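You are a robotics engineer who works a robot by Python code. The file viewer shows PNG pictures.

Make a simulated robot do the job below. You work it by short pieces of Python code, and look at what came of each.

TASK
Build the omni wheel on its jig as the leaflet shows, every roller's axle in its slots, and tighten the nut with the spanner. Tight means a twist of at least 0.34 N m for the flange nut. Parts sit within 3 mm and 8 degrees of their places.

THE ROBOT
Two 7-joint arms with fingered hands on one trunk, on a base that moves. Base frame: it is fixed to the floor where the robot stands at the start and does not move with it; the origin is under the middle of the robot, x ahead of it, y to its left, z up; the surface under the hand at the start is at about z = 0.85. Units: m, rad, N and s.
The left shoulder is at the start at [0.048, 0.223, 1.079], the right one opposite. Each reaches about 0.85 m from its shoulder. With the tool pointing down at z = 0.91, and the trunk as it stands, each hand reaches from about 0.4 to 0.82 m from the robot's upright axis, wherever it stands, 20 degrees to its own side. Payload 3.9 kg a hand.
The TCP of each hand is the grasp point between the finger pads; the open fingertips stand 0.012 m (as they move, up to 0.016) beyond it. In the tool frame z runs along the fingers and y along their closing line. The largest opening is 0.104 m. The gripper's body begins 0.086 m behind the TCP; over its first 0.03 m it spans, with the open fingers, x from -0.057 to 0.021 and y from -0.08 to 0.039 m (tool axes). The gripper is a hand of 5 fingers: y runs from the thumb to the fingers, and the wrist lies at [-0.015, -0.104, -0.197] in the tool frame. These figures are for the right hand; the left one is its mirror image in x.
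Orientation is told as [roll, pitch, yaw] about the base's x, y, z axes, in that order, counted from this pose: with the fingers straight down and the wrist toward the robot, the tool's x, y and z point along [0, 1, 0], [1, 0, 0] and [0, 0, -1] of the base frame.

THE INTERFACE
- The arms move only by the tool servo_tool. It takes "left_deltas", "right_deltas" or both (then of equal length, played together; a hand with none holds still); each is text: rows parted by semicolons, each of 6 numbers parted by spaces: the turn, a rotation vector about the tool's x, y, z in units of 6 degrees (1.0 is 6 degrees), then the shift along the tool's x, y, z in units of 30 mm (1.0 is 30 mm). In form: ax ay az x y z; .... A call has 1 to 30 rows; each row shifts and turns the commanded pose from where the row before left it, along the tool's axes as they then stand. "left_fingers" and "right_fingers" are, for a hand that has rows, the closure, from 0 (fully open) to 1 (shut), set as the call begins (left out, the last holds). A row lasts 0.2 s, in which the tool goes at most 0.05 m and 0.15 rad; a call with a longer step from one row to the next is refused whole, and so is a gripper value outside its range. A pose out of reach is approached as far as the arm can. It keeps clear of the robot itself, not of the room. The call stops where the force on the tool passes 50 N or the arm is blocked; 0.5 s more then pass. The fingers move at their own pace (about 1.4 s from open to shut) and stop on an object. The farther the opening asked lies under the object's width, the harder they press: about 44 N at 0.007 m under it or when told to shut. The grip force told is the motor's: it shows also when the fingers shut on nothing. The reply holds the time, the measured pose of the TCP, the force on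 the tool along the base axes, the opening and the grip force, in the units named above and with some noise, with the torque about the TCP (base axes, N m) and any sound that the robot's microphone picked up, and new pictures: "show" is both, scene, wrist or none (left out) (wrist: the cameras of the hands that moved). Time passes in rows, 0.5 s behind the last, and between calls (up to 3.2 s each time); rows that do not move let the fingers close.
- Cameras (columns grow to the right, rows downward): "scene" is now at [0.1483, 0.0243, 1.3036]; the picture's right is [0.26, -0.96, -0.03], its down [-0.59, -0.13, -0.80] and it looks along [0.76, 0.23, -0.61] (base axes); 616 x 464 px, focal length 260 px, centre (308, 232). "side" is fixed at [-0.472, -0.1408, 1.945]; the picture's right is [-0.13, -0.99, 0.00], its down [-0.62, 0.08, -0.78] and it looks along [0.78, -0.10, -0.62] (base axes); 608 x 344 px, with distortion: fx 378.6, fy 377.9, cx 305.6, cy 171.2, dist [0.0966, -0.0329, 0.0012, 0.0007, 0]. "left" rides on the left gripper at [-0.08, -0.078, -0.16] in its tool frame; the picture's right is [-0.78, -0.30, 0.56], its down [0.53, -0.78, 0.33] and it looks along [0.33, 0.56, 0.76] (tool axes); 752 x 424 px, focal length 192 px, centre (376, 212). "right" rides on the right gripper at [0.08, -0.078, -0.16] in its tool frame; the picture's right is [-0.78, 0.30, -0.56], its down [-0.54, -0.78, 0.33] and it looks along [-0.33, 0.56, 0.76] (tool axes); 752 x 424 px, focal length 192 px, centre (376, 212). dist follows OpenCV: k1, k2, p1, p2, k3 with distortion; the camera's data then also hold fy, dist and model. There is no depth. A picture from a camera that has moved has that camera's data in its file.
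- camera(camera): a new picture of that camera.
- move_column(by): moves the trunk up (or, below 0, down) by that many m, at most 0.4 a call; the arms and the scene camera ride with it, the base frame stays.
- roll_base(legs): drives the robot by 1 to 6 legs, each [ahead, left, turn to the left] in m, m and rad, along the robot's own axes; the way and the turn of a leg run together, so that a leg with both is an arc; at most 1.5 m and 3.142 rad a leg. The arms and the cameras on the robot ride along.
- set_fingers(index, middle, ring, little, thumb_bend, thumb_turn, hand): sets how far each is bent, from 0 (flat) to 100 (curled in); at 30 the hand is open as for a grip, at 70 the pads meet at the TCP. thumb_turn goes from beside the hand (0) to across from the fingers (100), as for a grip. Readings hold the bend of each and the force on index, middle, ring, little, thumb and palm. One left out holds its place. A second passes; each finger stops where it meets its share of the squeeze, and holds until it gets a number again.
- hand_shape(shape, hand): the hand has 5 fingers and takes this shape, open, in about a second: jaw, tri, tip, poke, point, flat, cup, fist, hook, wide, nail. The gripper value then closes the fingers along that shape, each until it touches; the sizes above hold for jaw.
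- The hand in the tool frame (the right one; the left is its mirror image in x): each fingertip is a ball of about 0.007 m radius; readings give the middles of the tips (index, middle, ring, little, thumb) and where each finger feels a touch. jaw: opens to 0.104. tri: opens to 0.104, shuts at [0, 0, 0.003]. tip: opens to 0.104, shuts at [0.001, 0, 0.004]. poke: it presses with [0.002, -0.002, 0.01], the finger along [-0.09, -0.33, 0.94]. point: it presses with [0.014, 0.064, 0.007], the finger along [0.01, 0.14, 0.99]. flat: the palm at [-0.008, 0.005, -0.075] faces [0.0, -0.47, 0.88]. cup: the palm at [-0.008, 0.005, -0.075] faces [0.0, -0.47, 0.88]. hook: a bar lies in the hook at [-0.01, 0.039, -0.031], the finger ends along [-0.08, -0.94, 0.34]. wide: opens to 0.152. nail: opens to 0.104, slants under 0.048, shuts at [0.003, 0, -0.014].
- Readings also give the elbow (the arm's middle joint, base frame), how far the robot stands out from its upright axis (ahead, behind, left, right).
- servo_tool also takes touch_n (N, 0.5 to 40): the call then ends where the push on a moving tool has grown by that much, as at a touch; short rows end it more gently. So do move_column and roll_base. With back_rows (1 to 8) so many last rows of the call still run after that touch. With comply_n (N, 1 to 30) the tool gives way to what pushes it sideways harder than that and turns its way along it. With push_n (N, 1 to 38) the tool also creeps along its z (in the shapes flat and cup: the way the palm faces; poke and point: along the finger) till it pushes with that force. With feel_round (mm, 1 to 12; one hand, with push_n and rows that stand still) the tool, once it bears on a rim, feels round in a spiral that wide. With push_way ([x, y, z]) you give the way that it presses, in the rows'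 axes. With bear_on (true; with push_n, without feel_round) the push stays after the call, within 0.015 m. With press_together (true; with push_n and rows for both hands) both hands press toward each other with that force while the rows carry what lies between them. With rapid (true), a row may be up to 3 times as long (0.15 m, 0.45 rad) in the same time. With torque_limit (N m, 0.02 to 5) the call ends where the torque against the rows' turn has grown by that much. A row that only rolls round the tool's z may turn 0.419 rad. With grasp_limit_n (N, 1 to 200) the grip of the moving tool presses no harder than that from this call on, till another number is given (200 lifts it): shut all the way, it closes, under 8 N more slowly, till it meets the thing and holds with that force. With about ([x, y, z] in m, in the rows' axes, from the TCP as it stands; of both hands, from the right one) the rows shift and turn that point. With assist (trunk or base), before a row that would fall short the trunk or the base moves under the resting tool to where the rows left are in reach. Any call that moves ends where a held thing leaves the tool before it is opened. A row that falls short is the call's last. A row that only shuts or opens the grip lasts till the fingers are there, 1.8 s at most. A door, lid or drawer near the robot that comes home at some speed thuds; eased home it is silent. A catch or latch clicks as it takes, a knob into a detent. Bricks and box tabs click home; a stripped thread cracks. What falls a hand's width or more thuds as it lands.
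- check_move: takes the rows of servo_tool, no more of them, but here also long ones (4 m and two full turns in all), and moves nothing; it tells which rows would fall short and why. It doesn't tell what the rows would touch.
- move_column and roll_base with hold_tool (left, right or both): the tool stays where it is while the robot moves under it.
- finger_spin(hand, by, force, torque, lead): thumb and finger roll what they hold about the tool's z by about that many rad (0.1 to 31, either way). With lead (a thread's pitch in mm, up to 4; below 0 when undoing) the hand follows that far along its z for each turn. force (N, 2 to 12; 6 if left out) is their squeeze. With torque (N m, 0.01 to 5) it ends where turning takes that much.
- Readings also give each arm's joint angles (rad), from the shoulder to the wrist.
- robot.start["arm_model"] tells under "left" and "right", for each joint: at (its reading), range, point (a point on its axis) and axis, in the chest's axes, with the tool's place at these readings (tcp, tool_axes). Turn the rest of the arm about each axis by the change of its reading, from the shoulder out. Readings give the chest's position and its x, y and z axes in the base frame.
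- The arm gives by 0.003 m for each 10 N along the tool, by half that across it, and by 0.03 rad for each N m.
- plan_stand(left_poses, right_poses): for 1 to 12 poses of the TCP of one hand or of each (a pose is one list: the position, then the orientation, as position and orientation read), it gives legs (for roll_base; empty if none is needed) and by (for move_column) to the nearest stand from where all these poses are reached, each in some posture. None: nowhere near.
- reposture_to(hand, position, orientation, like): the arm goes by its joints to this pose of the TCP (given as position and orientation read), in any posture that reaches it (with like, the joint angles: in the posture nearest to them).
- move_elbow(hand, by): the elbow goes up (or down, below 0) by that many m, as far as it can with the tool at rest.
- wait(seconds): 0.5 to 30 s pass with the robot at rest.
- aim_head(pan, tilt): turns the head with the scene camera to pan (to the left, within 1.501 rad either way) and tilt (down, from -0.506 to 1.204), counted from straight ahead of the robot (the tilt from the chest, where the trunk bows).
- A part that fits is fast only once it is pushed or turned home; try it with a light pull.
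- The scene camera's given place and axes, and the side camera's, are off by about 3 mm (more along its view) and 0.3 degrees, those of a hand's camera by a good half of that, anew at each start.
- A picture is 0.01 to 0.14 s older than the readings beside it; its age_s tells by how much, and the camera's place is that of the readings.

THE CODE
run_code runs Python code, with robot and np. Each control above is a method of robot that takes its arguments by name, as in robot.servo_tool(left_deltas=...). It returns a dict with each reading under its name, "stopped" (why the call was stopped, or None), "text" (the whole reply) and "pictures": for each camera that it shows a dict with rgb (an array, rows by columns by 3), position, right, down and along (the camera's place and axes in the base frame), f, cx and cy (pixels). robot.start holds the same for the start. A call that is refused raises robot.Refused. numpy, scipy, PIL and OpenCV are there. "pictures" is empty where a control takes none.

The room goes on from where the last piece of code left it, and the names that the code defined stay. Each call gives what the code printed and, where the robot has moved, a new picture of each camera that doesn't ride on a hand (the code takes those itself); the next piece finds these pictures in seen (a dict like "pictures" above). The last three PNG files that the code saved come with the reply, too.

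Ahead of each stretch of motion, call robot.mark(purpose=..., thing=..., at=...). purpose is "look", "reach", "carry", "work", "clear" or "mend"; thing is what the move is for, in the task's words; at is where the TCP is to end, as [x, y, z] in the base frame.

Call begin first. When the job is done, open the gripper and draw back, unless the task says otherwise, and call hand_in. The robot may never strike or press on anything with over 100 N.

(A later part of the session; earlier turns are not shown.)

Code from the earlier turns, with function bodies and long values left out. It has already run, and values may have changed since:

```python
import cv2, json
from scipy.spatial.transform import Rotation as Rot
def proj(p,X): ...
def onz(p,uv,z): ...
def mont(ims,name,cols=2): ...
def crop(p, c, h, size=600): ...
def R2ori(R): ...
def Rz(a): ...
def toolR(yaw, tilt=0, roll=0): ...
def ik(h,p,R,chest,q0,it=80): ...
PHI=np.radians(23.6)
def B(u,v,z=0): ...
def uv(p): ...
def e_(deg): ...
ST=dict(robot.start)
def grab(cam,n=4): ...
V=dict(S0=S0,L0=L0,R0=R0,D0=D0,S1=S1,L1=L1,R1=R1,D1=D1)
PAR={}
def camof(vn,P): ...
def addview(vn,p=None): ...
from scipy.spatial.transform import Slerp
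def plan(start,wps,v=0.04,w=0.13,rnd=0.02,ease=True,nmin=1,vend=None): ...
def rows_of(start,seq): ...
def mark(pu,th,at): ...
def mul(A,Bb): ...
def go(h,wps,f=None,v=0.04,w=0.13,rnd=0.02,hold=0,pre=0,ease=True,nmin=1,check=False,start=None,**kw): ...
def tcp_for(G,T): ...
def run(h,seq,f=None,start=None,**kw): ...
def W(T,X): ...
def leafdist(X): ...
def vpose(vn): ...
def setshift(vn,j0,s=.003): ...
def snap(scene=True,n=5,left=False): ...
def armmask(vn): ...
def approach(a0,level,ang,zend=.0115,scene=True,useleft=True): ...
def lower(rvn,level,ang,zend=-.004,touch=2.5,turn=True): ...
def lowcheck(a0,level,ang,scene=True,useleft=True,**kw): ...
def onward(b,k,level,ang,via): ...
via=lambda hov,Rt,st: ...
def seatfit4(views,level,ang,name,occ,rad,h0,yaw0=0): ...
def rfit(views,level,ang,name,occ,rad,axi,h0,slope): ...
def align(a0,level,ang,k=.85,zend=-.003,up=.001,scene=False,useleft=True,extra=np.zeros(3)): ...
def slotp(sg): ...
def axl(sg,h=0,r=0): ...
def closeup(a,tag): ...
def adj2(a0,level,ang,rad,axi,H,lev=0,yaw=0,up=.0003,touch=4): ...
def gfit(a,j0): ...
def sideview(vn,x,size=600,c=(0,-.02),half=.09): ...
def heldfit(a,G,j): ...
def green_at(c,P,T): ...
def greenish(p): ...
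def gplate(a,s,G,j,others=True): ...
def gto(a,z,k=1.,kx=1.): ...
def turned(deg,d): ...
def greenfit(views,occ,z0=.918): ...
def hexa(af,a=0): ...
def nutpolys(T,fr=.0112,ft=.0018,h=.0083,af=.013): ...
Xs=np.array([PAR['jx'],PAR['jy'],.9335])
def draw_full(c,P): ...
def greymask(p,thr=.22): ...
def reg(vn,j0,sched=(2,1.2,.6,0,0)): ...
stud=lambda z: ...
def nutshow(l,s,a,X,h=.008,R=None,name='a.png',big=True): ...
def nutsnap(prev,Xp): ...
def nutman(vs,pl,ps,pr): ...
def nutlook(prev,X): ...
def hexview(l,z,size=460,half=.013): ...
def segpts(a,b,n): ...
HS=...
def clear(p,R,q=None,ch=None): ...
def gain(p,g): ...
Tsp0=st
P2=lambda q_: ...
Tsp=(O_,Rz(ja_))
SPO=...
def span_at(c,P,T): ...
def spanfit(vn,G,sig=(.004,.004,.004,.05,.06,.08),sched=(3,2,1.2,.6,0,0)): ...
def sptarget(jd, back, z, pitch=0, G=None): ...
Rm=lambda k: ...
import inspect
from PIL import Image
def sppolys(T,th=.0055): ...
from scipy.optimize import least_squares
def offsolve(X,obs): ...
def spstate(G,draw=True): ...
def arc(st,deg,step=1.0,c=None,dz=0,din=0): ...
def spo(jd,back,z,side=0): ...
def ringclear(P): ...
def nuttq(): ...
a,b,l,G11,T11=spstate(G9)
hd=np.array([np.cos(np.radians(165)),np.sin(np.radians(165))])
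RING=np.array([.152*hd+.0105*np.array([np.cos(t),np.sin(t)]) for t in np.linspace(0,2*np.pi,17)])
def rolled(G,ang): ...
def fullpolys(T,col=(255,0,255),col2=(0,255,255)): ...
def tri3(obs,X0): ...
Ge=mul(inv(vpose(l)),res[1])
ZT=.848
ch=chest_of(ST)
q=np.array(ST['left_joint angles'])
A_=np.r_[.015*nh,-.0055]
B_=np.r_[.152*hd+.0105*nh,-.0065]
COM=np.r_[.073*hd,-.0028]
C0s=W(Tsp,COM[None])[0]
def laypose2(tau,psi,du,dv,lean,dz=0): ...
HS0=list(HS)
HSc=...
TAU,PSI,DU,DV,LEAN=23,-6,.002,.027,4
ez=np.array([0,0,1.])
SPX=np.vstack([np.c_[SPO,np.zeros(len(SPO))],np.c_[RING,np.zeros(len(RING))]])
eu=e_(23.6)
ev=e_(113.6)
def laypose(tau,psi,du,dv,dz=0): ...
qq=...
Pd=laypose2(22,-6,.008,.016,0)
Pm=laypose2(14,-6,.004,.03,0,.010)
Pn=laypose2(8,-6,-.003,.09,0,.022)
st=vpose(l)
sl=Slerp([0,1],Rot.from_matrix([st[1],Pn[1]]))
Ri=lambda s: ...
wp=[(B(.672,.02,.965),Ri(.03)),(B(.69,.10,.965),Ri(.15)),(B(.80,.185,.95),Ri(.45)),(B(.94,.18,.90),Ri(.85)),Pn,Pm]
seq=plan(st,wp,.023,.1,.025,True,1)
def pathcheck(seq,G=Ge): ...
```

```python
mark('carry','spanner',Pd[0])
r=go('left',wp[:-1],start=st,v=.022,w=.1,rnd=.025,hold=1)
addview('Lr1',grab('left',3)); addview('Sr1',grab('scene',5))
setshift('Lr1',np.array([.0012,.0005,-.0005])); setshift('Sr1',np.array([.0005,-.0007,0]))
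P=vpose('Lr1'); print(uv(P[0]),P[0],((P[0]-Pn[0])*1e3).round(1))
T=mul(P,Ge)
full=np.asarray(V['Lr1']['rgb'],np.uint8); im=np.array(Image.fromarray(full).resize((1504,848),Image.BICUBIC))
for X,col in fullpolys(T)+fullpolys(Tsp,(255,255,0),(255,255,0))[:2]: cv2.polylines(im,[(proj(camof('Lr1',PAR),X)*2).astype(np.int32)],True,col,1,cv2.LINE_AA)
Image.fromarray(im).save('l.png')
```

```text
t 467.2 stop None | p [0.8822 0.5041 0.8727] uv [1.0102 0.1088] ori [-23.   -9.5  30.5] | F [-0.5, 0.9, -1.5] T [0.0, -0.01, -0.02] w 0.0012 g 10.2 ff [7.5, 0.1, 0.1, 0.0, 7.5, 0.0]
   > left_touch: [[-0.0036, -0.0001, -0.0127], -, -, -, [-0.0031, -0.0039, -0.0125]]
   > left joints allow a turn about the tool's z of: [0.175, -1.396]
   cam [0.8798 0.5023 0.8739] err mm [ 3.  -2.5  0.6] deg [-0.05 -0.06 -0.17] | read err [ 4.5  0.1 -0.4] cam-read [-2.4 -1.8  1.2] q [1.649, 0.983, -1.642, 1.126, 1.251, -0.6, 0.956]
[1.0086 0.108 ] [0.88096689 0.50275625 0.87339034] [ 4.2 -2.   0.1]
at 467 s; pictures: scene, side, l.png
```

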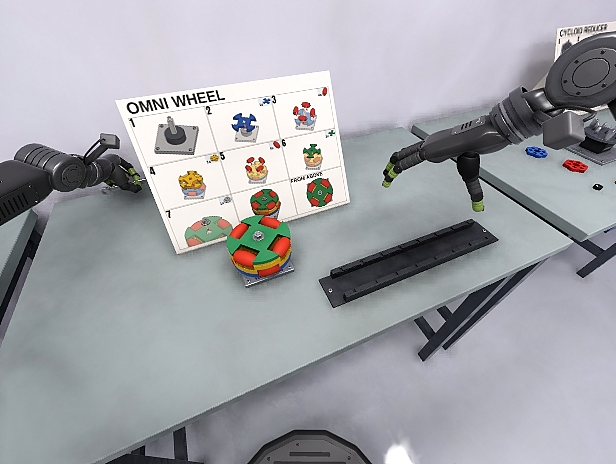

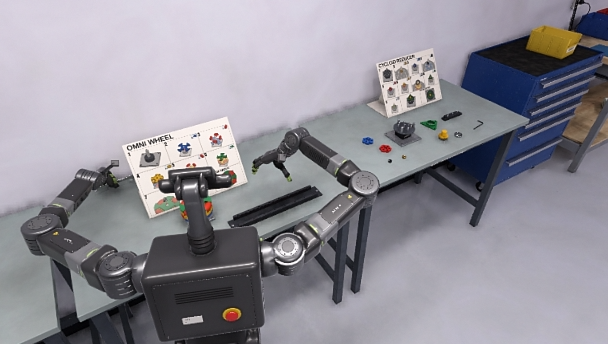

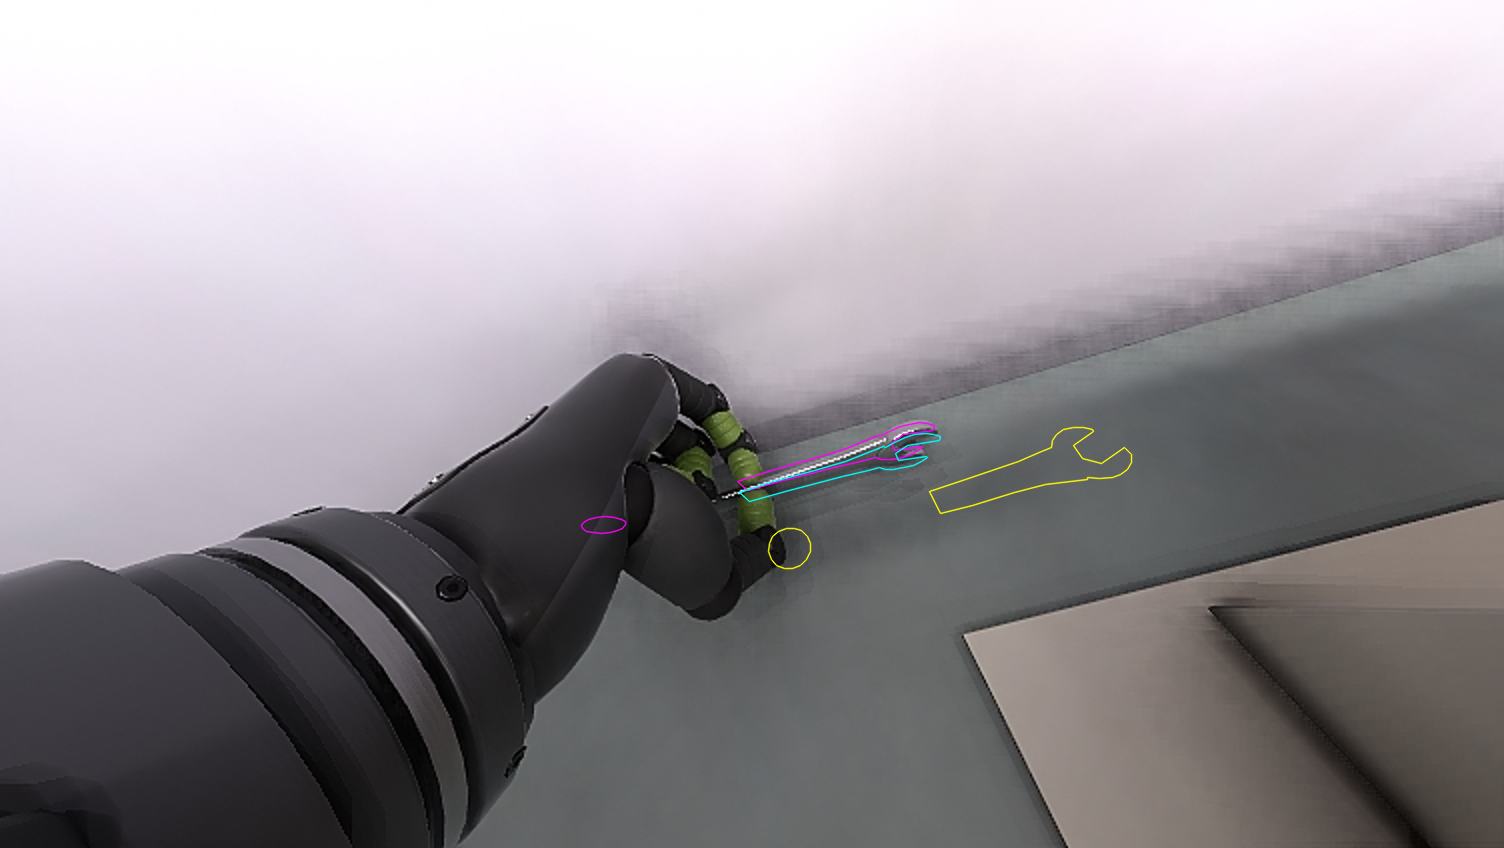

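```python
pc=camof('Lr1',PAR)
for nm,px,z in (('rib foot',(605,303.5),.851),('rib base',(712,422),.851),('sheet corner',(482,317),.851),('edge',(450,204),.848),('edge',(740,121),.848)):
    X=onz(pc,np.array(px,float),z); print(nm,uv(np.ravel(X)))
for P_ in (P,Pm,Pd,Tsp0):
    c_=P_[0]+P_[1]@HS[10][0]; print('camera',uv(c_),round(c_[2],3))
```

```text
rib foot [ 0.9293 -0.0427]
rib base [ 0.8709 -0.042 ]
sheet corner [0.9379 0.0409]
edge [1.06   0.0162]
edge [ 1.061  -0.3001]
camera [0.8984 0.0823] 1.045
camera [0.8848 0.0255] 1.021
camera [0.8673 0.0118] 0.992
camera [0.9093 0.0064] 1.031
at 467 s; pictures: none, as the robot has not moved
```

```python
st=vpose('Lr1'); ez=np.array([0,0,1.])
wp=[Pm,(Pd[0]+.005*ez,Pd[1]),(Pd[0]-.003*ez,Pd[1])]
mark('carry','spanner',Pd[0])
r=go('left',wp,start=st,v=.0048,w=.03,rnd=.004,hold=1,touch_n=2.5)
addview('Lr2',grab('left',3)); setshift('Lr2',np.array([.0012,.0005,-.0005]))
P=vpose('Lr2'); print(uv(P[0]),P[0],((P[0]-Pd[0])*1e3).round(1)); T=mul(P,Ge); print('spanner low',W(T,SPX)[:,2].min()-ZT,'normal',T[1][:,2])
def showL(vn,polys,box=(280,150,560,330),s=5):
    im=np.array(Image.fromarray(np.asarray(V[vn]['rgb'],np.uint8)).crop(box).resize(((box[2]-box[0])*s,(box[3]-box[1])*s),Image.BICUBIC))
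    for X,col in polys: cv2.polylines(im,[((proj(camof(vn,PAR),X)-box[:2])*s).astype(np.int32)],True,col,1,cv2.LINE_AA)
    Image.fromarray(im).save('l.png')
showL('Lr2',fullpolys(T)+fullpolys(Tsp,(255,255,0),(255,255,0))[:2])
```

```text
t 471.7 stop stopped in row 20 (left hand): the force on the tool changed by as much as was asked; the commanded pose now lies on the row's line, as far along as the tool got | p [0.9149 0.4442 0.8531] uv [1.0162 0.0408] ori [-25.1 -23.3  31.4] | F [0.4, -0.2, -1.6] T [-0.04, 0.01, 0.02] w 0.0004 g 9.8 ff [7.6, 0.0, 0.0, 0.1, 8.3, 0.0]
   > left_touch: [[-0.0036, 0.0003, -0.0117], -, -, -, [-0.0028, -0.0035, -0.0125]]
   > left joints allow a turn about the tool's z of: [1.222, -1.571]
   > stopped in row 20 (left hand): the force on the tool changed by as much as was asked; the commanded pose now lies on the row's line, as far along as the tool got
   cam [0.9131 0.4424 0.8538] err mm [-2.5  1.4  5.1] deg [-0.16 -0.13  0.11] | read err [-2.   1.9  5.1] cam-read [-1.8 -1.8  0.7] q [1.477, 0.901, -1.543, 1.234, 0.483, -0.522, 1.6]
[1.0151 0.0398] [0.91428896 0.44285608 0.85325634] [-1.3  1.9  1.6]
spanner low 0.003530912003254172 normal [0.85305642 0.36231614 0.37552864]
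at 472 s; pictures: scene, side, l.png
```

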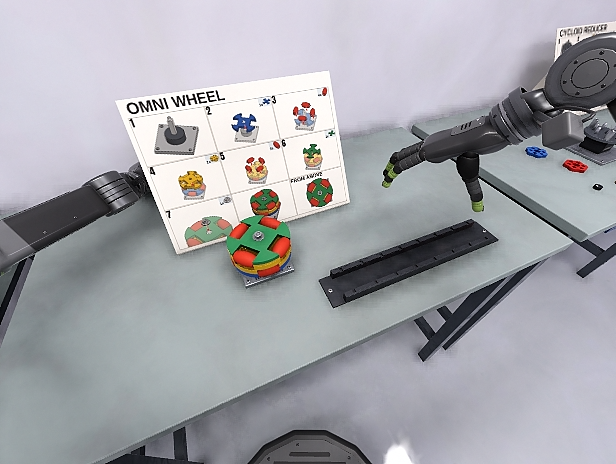

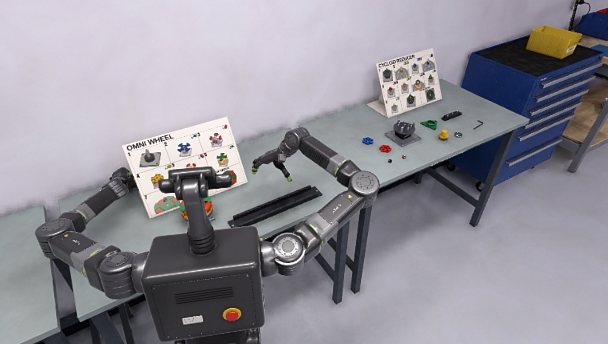

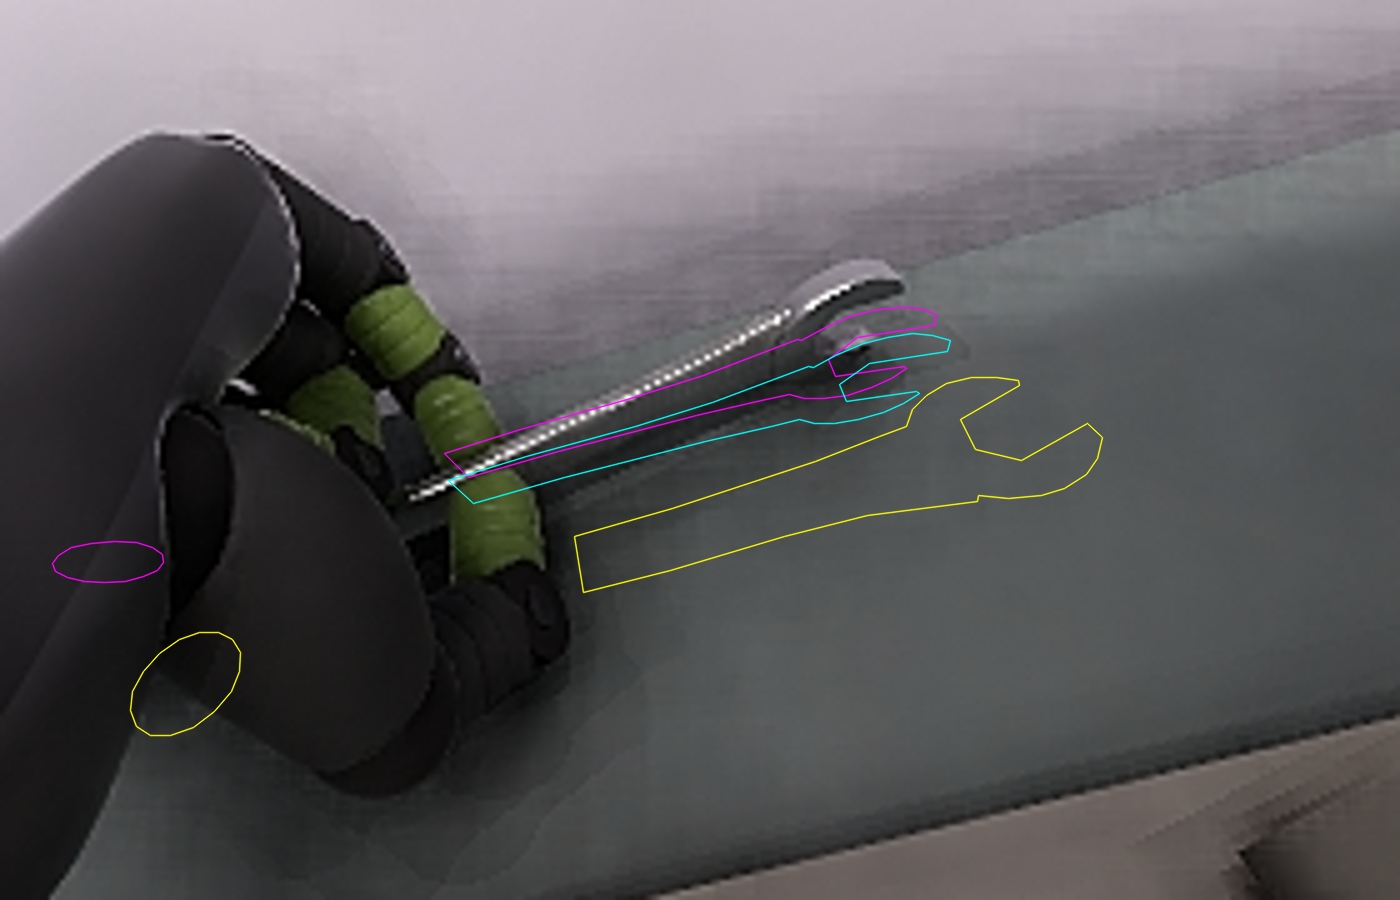

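```python
print(ST['left_fingertips'],ST['left_bend'])
addview('Lr3',grab('left',8)); setshift('Lr3',np.array([.0012,.0005,-.0005]))
def enh(vn,box,s,g=.55):
    im=np.asarray(V[vn]['rgb'],float)[box[1]:box[3],box[0]:box[2]]; im=np.clip((im-25)/130,0,1)**.8*255
    return np.array(Image.fromarray(im.astype(np.uint8)).resize(((box[2]-box[0])*s,(box[3]-box[1])*s),Image.BICUBIC))
box=(350,185,490,275)
mont([enh('Lr3',box,10),enh('Lr1',box,10)],'m.png',1)
```

```text
[[-0.0036, 0.0055, -0.014], [0.0078, -0.0016, -0.0576], [0.0249, -0.0036, -0.0656], [0.0375, -0.0041, -0.0706], [-0.0045, -0.0103, -0.0149]] [76.0, 100.0, 100.0, 100.0, 50.0, 100.0]
at 472 s; pictures: m.png
```

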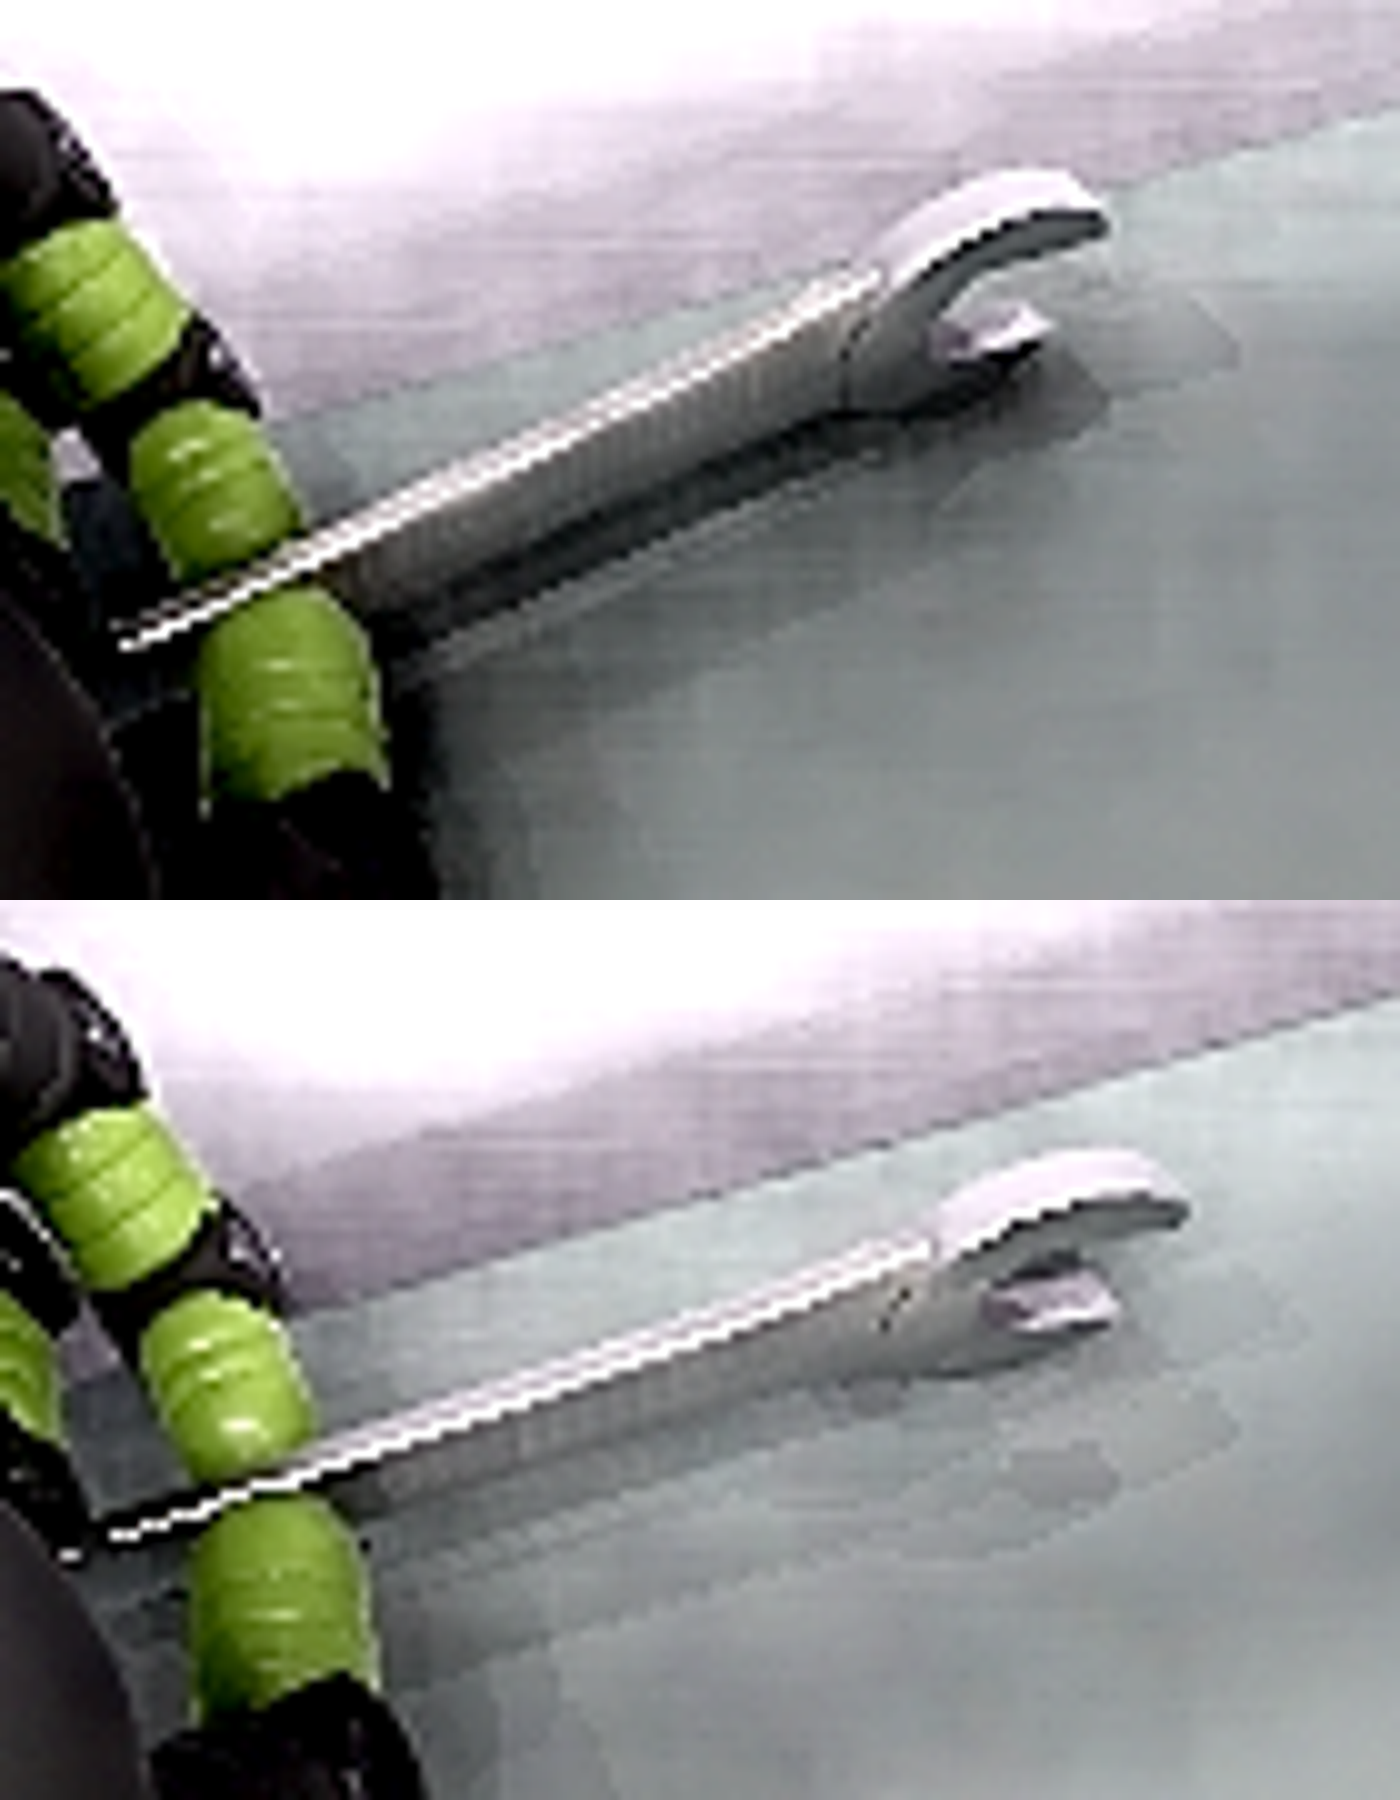

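View /workdir/runs/start0/m.png

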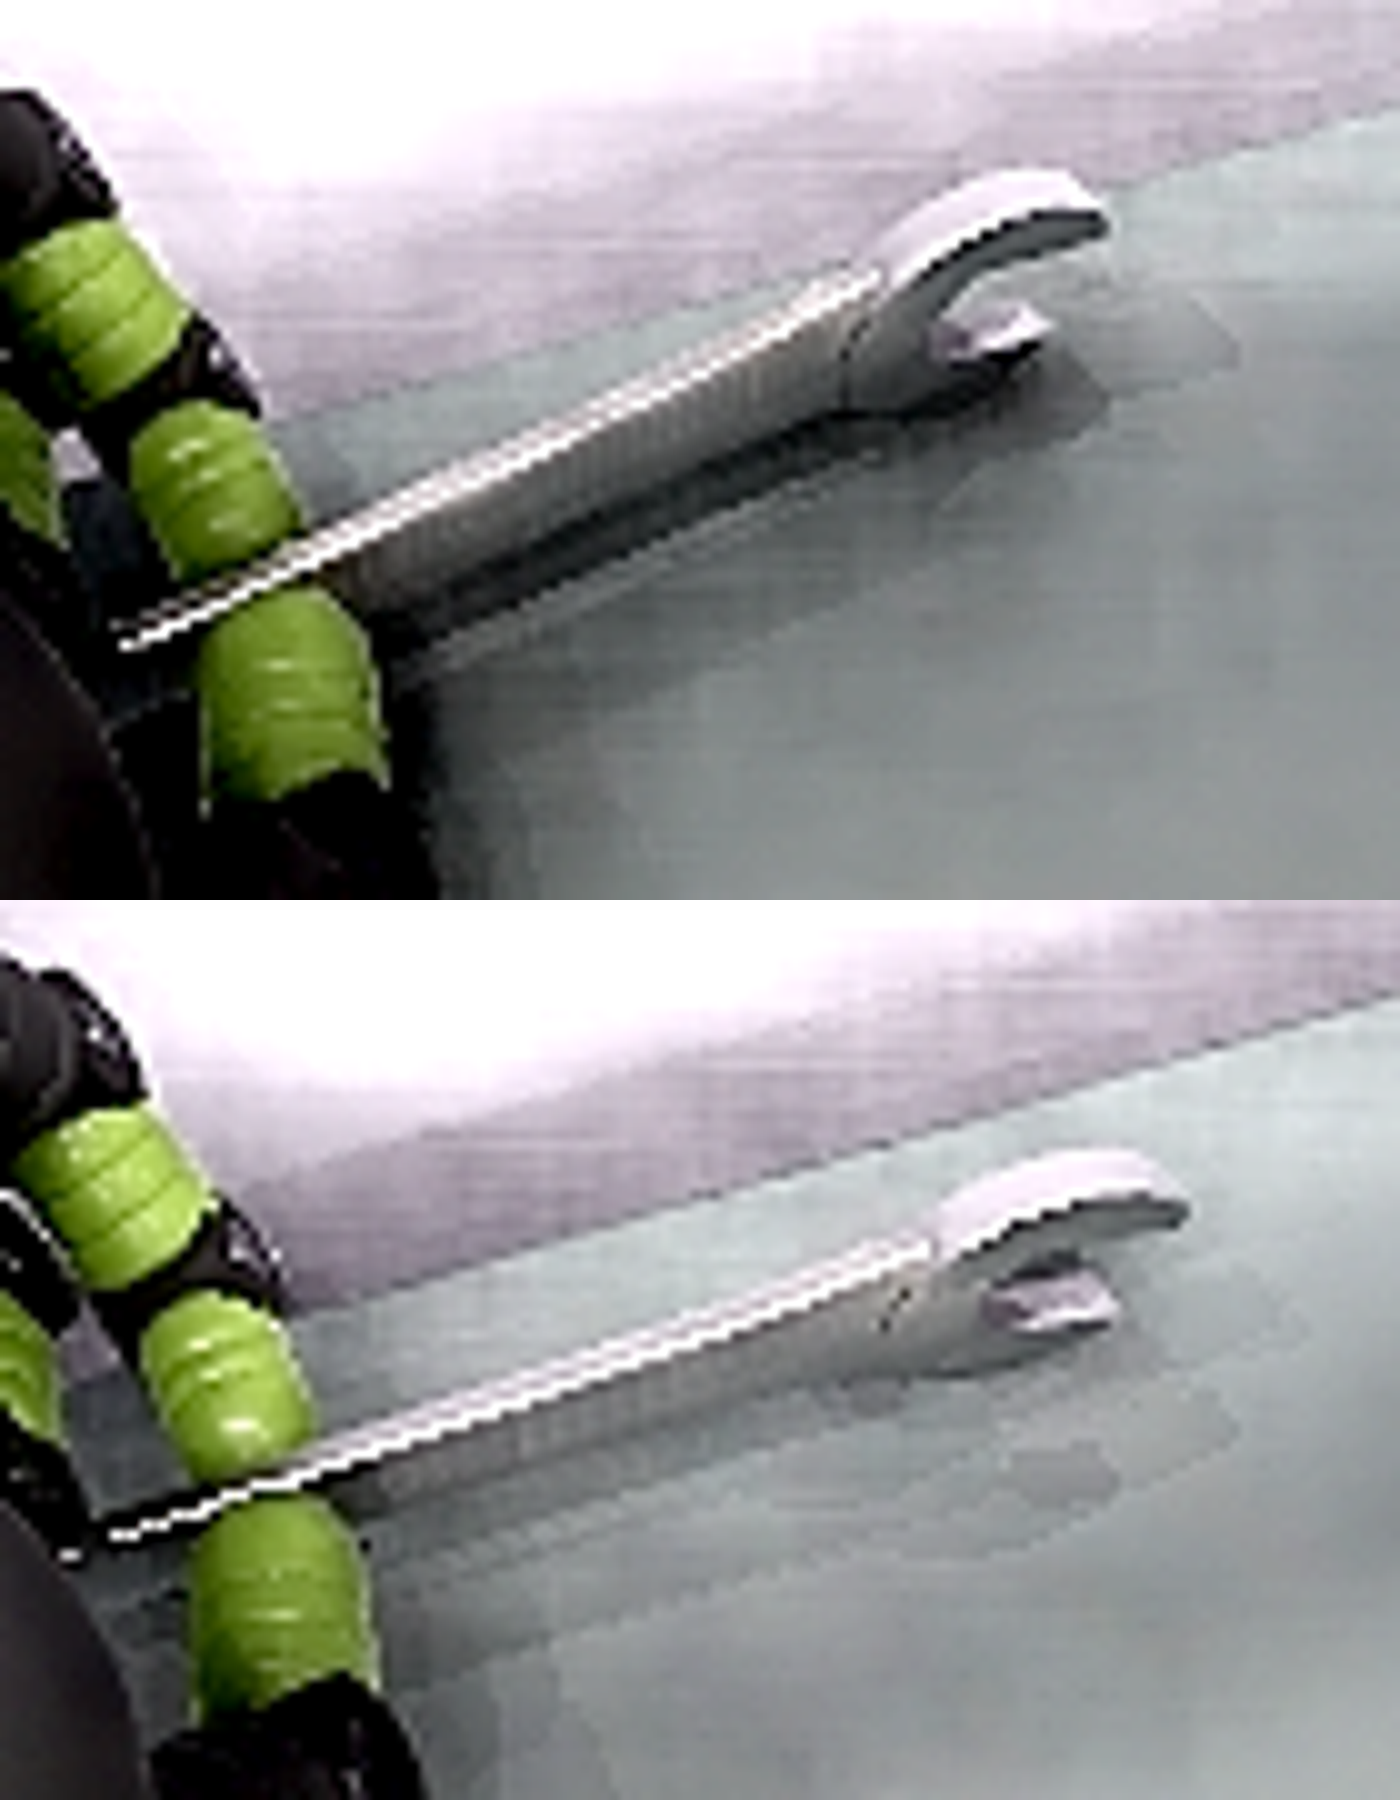

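```python
def fitpts(vn,pts,lines):
    pc=camof(vn,PAR); P=vpose(vn); T0=mul(P,Ge); pin=P[0]+P[1]@np.array([-.003,-.0016,-.012])
    def mk(x):
        Q=Rot.from_rotvec(x[:3]).as_matrix(); return (pin+Q@(T0[0]-pin)+x[3:],Q@T0[1])
    def f(x):
        T=mk(x); out=[proj(pc,W(T,np.array([m]))[0])-(np.array(o)/10+[350,185]) for m,o in pts]
        for (m1,m2),o in lines:
            a_,b_=proj(pc,W(T,np.array([m1,m2]))); d=(b_-a_)/np.linalg.norm(b_-a_); w=np.array(o)/10+[350,185]-a_; out.append([d[0]*w[1]-d[1]*w[0]])
        return np.r_[np.concatenate(out)/.4,x[3:]/.0012,x[:3]/.3]
    s=least_squares(f,np.zeros(6)); T=mk(s.x); X=W(T,np.vstack([SPX,SPX-[0,0,.0055]]))
    hdw=T[1]@np.r_[hd,0]
    print(vn,'rot',np.degrees(s.x[:3]).round(1),'d',(s.x[3:]*1e3).round(1),'res',(s.fun[:-6]*.4).round(1),'tau %.1f'%np.degrees(np.arcsin(T[1][2,2])),'handle dir %.1f slope %.1f'%(np.degrees(np.arctan2(hdw[1],hdw[0])),np.degrees(np.arcsin(hdw[2]))),'low head %.4f ring %.4f'%(W(T,np.c_[SPO,np.full(len(SPO),-.0055)])[:,2].min()-ZT,W(T,np.c_[RING,np.full(len(RING),-.0065)])[:,2].min()-ZT)); return T
Mu=[.0103,-.0067,-.0055]; Ml=[.0102,.007,-.0055]; Mt=[.0093,-.0103,0]
Lt=([-.0635,.0089,-.0043],[-.0308,-.0009,-.0043]); Lb=([-.0557,.0204,-.0043],[-.0293,.0141,-.0043])
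Ta=fitpts('Lr1',[(Mu,(1185,322)),(Ml,(1115,418)),(Mt,(1150,265))],[(Lt,(400,553)),(Lt,(750,430)),(Lb,(450,610)),(Lb,(750,505))])
Tb=fitpts('Lr3',[(Mu,(1105,232)),(Ml,(1045,342)),(Mt,(1075,178))],[(Lt,(400,530)),(Lt,(750,360)),(Lb,(450,585)),(Lb,(750,440))])
```

```text
Lr1 rot [1.  2.6 5. ] d [-1.3 -2.2 -0.8] res [-0.7  0.7  0.4 -0.2  0.2 -0.6  0.1 -0.   0.5 -0.4] tau 6.1 handle dir 117.4 slope 0.3 low head 0.0188 ring 0.0239
Lr3 rot [-2.   2.4 13.2] d [-0.9 -2.2 -0.7] res [-0.3  0.8  0.6 -0.8 -0.4 -0.1  0.2 -0.   0.5 -0.5] tau 19.0 handle dir 125.6 slope -2.4 low head 0.0016 ring -0.0006
at 472 s; pictures: none, as the robot has not moved
```

```python
st=vpose('Lr3')
Pu=laypose2(15,-6,.003,.018,0,.012); print(clear(Pu[0],Pu[1]),(Pu[0]-st[0]).round(4))
seq=[(st[0]+.0007*ez,st[1]),(st[0]+.0018*ez,st[1]),(st[0]+.003*ez,st[1])]
seq+=plan(seq[-1],[Pu],.004,.04,0,True,1)
mark('clear','spanner',Pu[0])
r=run('left',seq,start=st,f=.73); print([x for x in r['text'].split('\n') if 'sound' in x or 'heard' in x])
addview('Lr4',grab('left',5)); setshift('Lr4',np.array([.0012,.0005,-.0005]))
showL('Lr4',fullpolys(Tsp,(255,255,0),(255,255,0))[:2])
```

```text
([np.float64(0.012004372575098711), np.float64(0.01598778456617834)], 10) [-0.0036 -0.0019  0.0103]
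t 474.9 stop None | p [0.9104 0.4405 0.8627] uv [1.0106 0.0392] ori [-23.8 -16.2  30.8] | F [-0.1, 0.2, 0.1] T [0.0, 0.02, -0.02] w 0.0294 g 0.0 ff [0.0, 0.1, 0.0, 0.0, 0.1, 0.0]
   > left joints allow a turn about the tool's z of: [0.349, -1.396]
   cam [0.9093 0.4395 0.8652] err mm [-1.4 -1.5  1.6] deg [0.03 0.05 0.05] | cam-read [-1.1 -1.   2.5] chest [0.1917, 0.0431, 1.0838]
[]
at 475 s; pictures: scene, side, l.png
```

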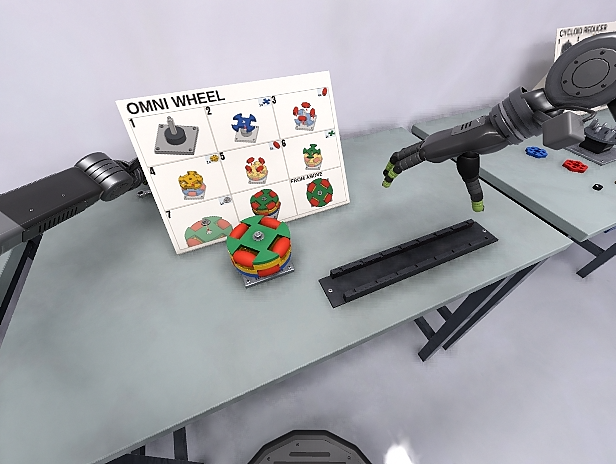

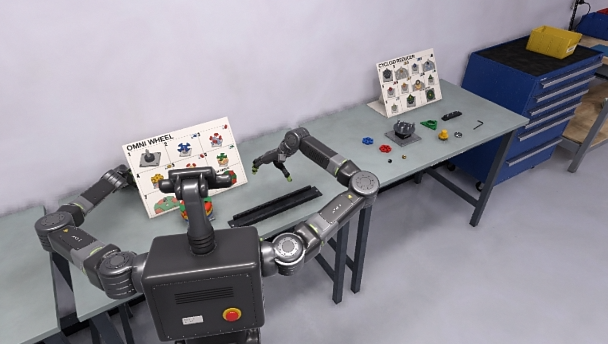

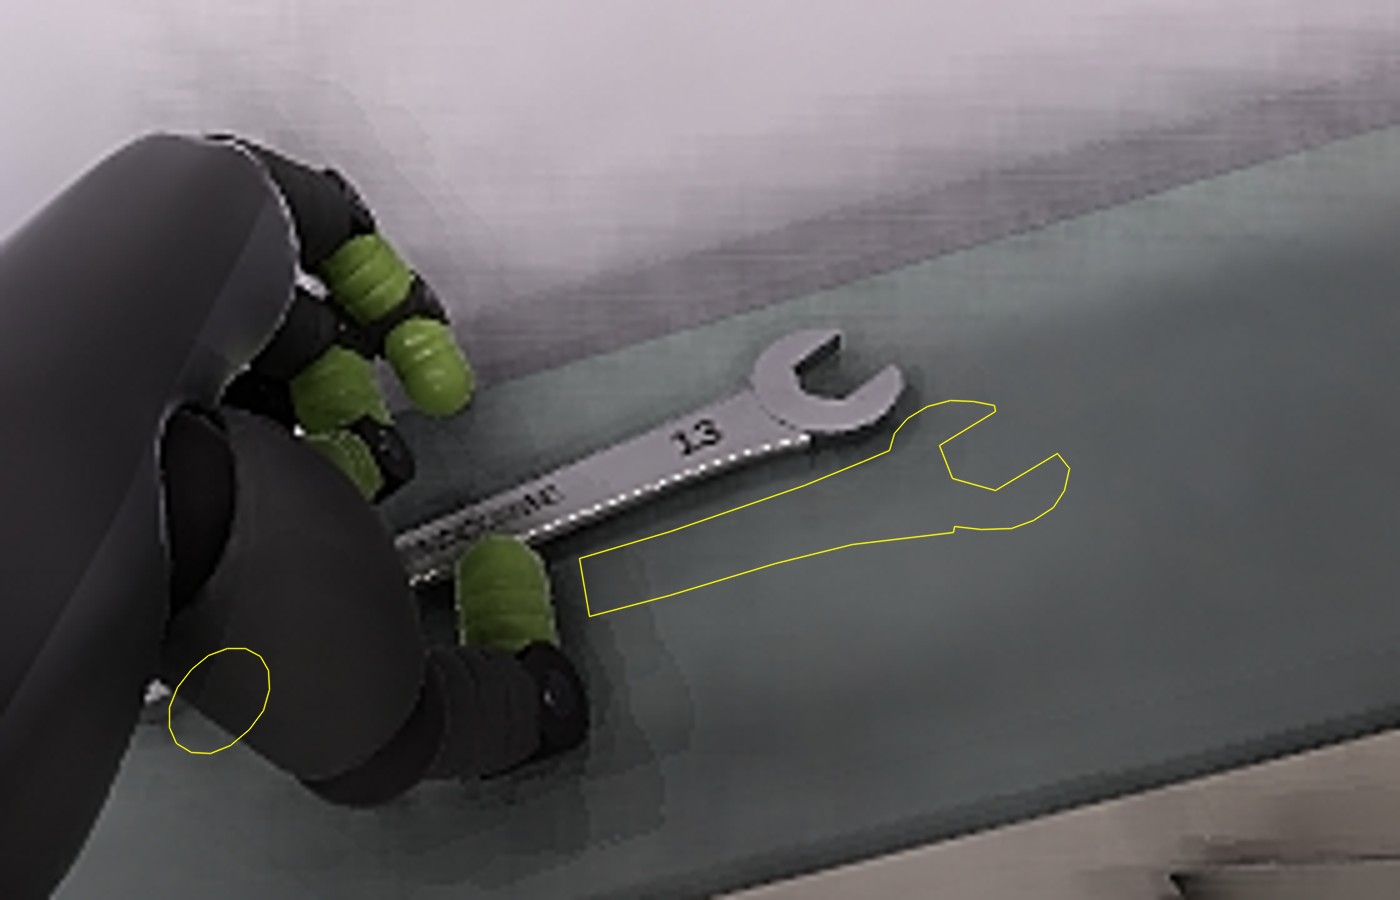

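```python
pc=camof('Lr4',PAR); f_=lambda o: np.ravel(onz(pc,np.array(o)/5+[280,150],.8535))
t1,t2,h1,h2=f_((838,332)),f_((893,366)),f_((745,420)),f_((420,560))
J=(t1+t2)/2; hdir=(h2-h1)/np.linalg.norm(h2-h1); ang=np.degrees(np.arctan2(hdir[1],hdir[0])); J0=J-.01*e_(ang-165)
print('jaw centre',J0.round(4),'moved',np.linalg.norm((J0-Tsp[0])[:2]).round(4),'handle dir',ang.round(1),'(was 117.1)','mid moved',np.linalg.norm((J0+.073*hdir-C0s)[:2]).round(4),'ring moved',np.linalg.norm((J0+.152*hdir)[:2]-[.867,.489]).round(4))
HS[:]=HS0
st=vpose('Lr4'); Rend=toolR(np.radians(25),0,0) if False else Pn[1]
Pq=laypose2(9,-6,-.008,.075,0,.026)
wp=[Pq,(B(.95,.17,.915),Pn[1]),(B(.82,.19,.97),Pn[1]),(B(.72,.19,1.0),Pn[1])]
seq=plan(st,wp,.028,.1,.03,True,1); print(len(seq))
qq=np.array(ST['left_joint angles'])
for P_ in seq:
    qq,e,mg=ik('left',P_[0],P_[1],ch,qq,40); cl,i=clear(P_[0],P_[1],qq,ch); low=min((P_[0]+P_[1]@c_)[2]-r_-ZT for c_,r_ in HS)
    print(uv(P_[0]).round(3),'z %.3f'%P_[0][2],'mg %.2f'%mg,np.round(cl,3),i,'hand low %.3f'%low)
print(robot.check_move(left_deltas=rows_of(st,seq))['text'])
```

```text
jaw centre [0.9555 0.3804 0.8535] moved 0.0341 handle dir 124.0 (was 117.1) mid moved 0.0262 ring moved 0.0177
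17
[1.008 0.051] z 0.867 mg 1.14 [0.01  0.014 0.044] 10 hand low 0.020
[1.004 0.076] z 0.873 mg 1.15 [0.008 0.016 0.068] 10 hand low 0.028
[0.996 0.1  ] z 0.880 mg 1.17 [0.016 0.022 0.091] 10 hand low 0.036
[0.984 0.12 ] z 0.889 mg 1.22 [0.029 0.033 0.111] 10 hand low 0.046
[0.971 0.14 ] z 0.900 mg 1.18 [0.048 0.047 0.133] 10 hand low 0.057
[0.956 0.159] z 0.910 mg 1.12 [0.07  0.061 0.154] 10 hand low 0.067
[0.938 0.171] z 0.920 mg 1.03 [0.088 0.079 0.171] 10 hand low 0.077
[0.915 0.175] z 0.930 mg 0.93 [0.104 0.102 0.185] 10 hand low 0.087
[0.891 0.179] z 0.940 mg 0.82 [0.122 0.126 0.199] 10 hand low 0.097
[0.867 0.183] z 0.950 mg 0.73 [0.137 0.15  0.215] 15 hand low 0.107
[0.844 0.186] z 0.960 mg 0.64 [0.14  0.173 0.233] 15 hand low 0.117
[0.82  0.189] z 0.969 mg 0.55 [0.147 0.197 0.252] 15 hand low 0.127
[0.795 0.19 ] z 0.978 mg 0.47 [0.156 0.222 0.269] 15 hand low 0.135
[0.77 0.19] z 0.985 mg 0.38 [0.16  0.247 0.288] 16 hand low 0.142
[0.745 0.19 ] z 0.993 mg 0.30 [0.167 0.272 0.307] 16 hand low 0.150
[0.728 0.19 ] z 0.998 mg 0.25 [0.173 0.29  0.321] 16 hand low 0.155
[0.72 0.19] z 1.000 mg 0.23 [0.177 0.297 0.327] 16 hand low 0.157
every row is in reach
left fingertips at the last pose, as now bent (base frame): [[0.598, 0.476, 1.015], [0.562, 0.481, 1.037], [0.549, 0.495, 1.039], [0.542, 0.506, 1.04], [0.561, 0.455, 1.009]]
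at 475 s; pictures: scene, side
```

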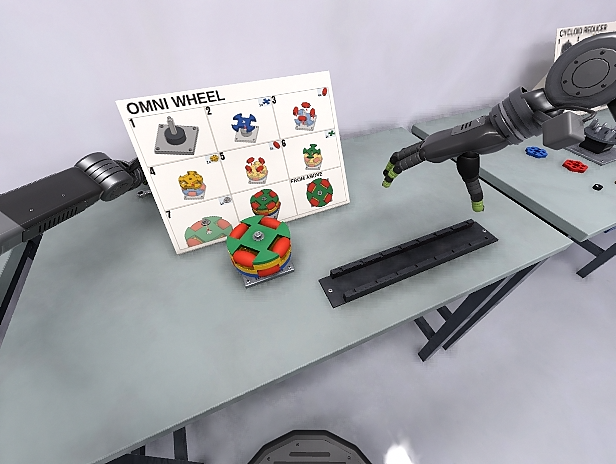

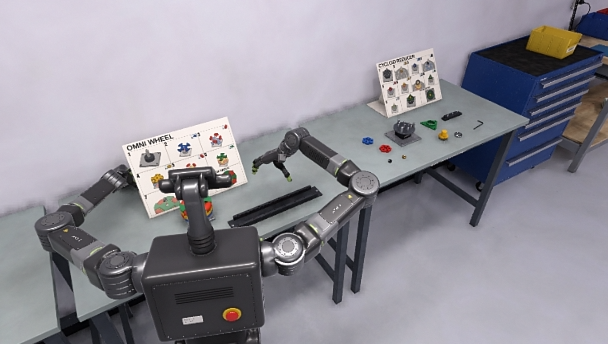

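```python
Pq=laypose2(10,-6,-.002,.075,0,.017)
wp1=[Pq,(B(.945,.172,.915),Pn[1])]
seq=plan(st,wp1,.022,.1,.02,True,1)
print([np.round(clear(*P_)[0],3).tolist() for P_ in seq])
pe=B(.74,.19,1.0); mark('clear','spanner',pe)
r=run('left',seq,start=st)
addview('Lr5',grab('left',3)); setshift('Lr5',np.array([.0012,.0005,-.0005]))
Image.fromarray(np.asarray(V['Lr5']['rgb'],np.uint8)).resize((1504,848),Image.BICUBIC).save('l.png')
r=go('left',[(B(.84,.19,.96),Pn[1]),(pe,Pn[1])],f=.1,v=.03,rnd=.03,hold=0)
addview('Lr6',grab('left',5))
a,b=snap(); reg(a,np.array([-.0018,-.0015,-.0008])); reg(b,np.array([.0003,-.0008,0]))
c=np.array([.656,.146,.9]); mont([crop(camof(a,PAR),c,55,750),crop(camof(b,PAR),c,50,750)],'m.png',2)
Image.fromarray(np.asarray(V['Lr6']['rgb'],np.uint8)).resize((1504,848),Image.BICUBIC).save('l2.png')
```

```text
[[0.011, 0.012], [0.012, 0.012], [0.017, 0.013], [0.023, 0.018], [0.029, 0.029], [0.039, 0.04], [0.053, 0.05], [0.069, 0.061], [0.081, 0.069], [0.086, 0.072]]
t 477.3 stop None | p [0.7978 0.5363 0.9134] uv [0.9458 0.172 ] ori [-22.8  -9.5  30.6] | F [-0.5, 0.7, -0.3] T [-0.02, 0.01, -0.02] w 0.0294 g 0.0 ff [0.0, 0.0, 0.1, 0.1, 0.0, 0.0]
   > left joints allow a turn about the tool's z of: [0.349, -1.92]
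   cam [0.7967 0.5341 0.9143] err mm [-0.4 -1.9 -0.7] deg [ 0.01 -0.13 -0.02] | cam-read [-1.1 -2.2  0.9] chest [0.191, 0.0446, 1.0817]
t 479.9 stop None | p [0.603  0.4747 0.9992] uv [0.7426 0.1936] ori [-22.8  -9.5  30.6] | F [-0.2, 0.1, 0.5] T [0.0, 0.01, 0.03] w 0.0926 g 0.1 ff [0.0, 0.0, 0.0, 0.0, 0.0, 0.0]
   > left joints allow a turn about the tool's z of: [3.665, -2.094]
   cam [0.6022 0.4739 1.0019] err mm [0.1 3.5 1.9] deg [-0.02 -0.12  0.05] | read err [-0.1  2.1  0.1] cam-read [-0.8 -0.8  2.7] q [1.869, 1.777, -1.403, 2.218, 1.253, -1.094, 1.134]
R106 [-1.8 -1.9 -0.5]; S106 [ 0.1 -0.9  0.3];
at 480 s; pictures: scene, side, l.png, m.png, l2.png
```

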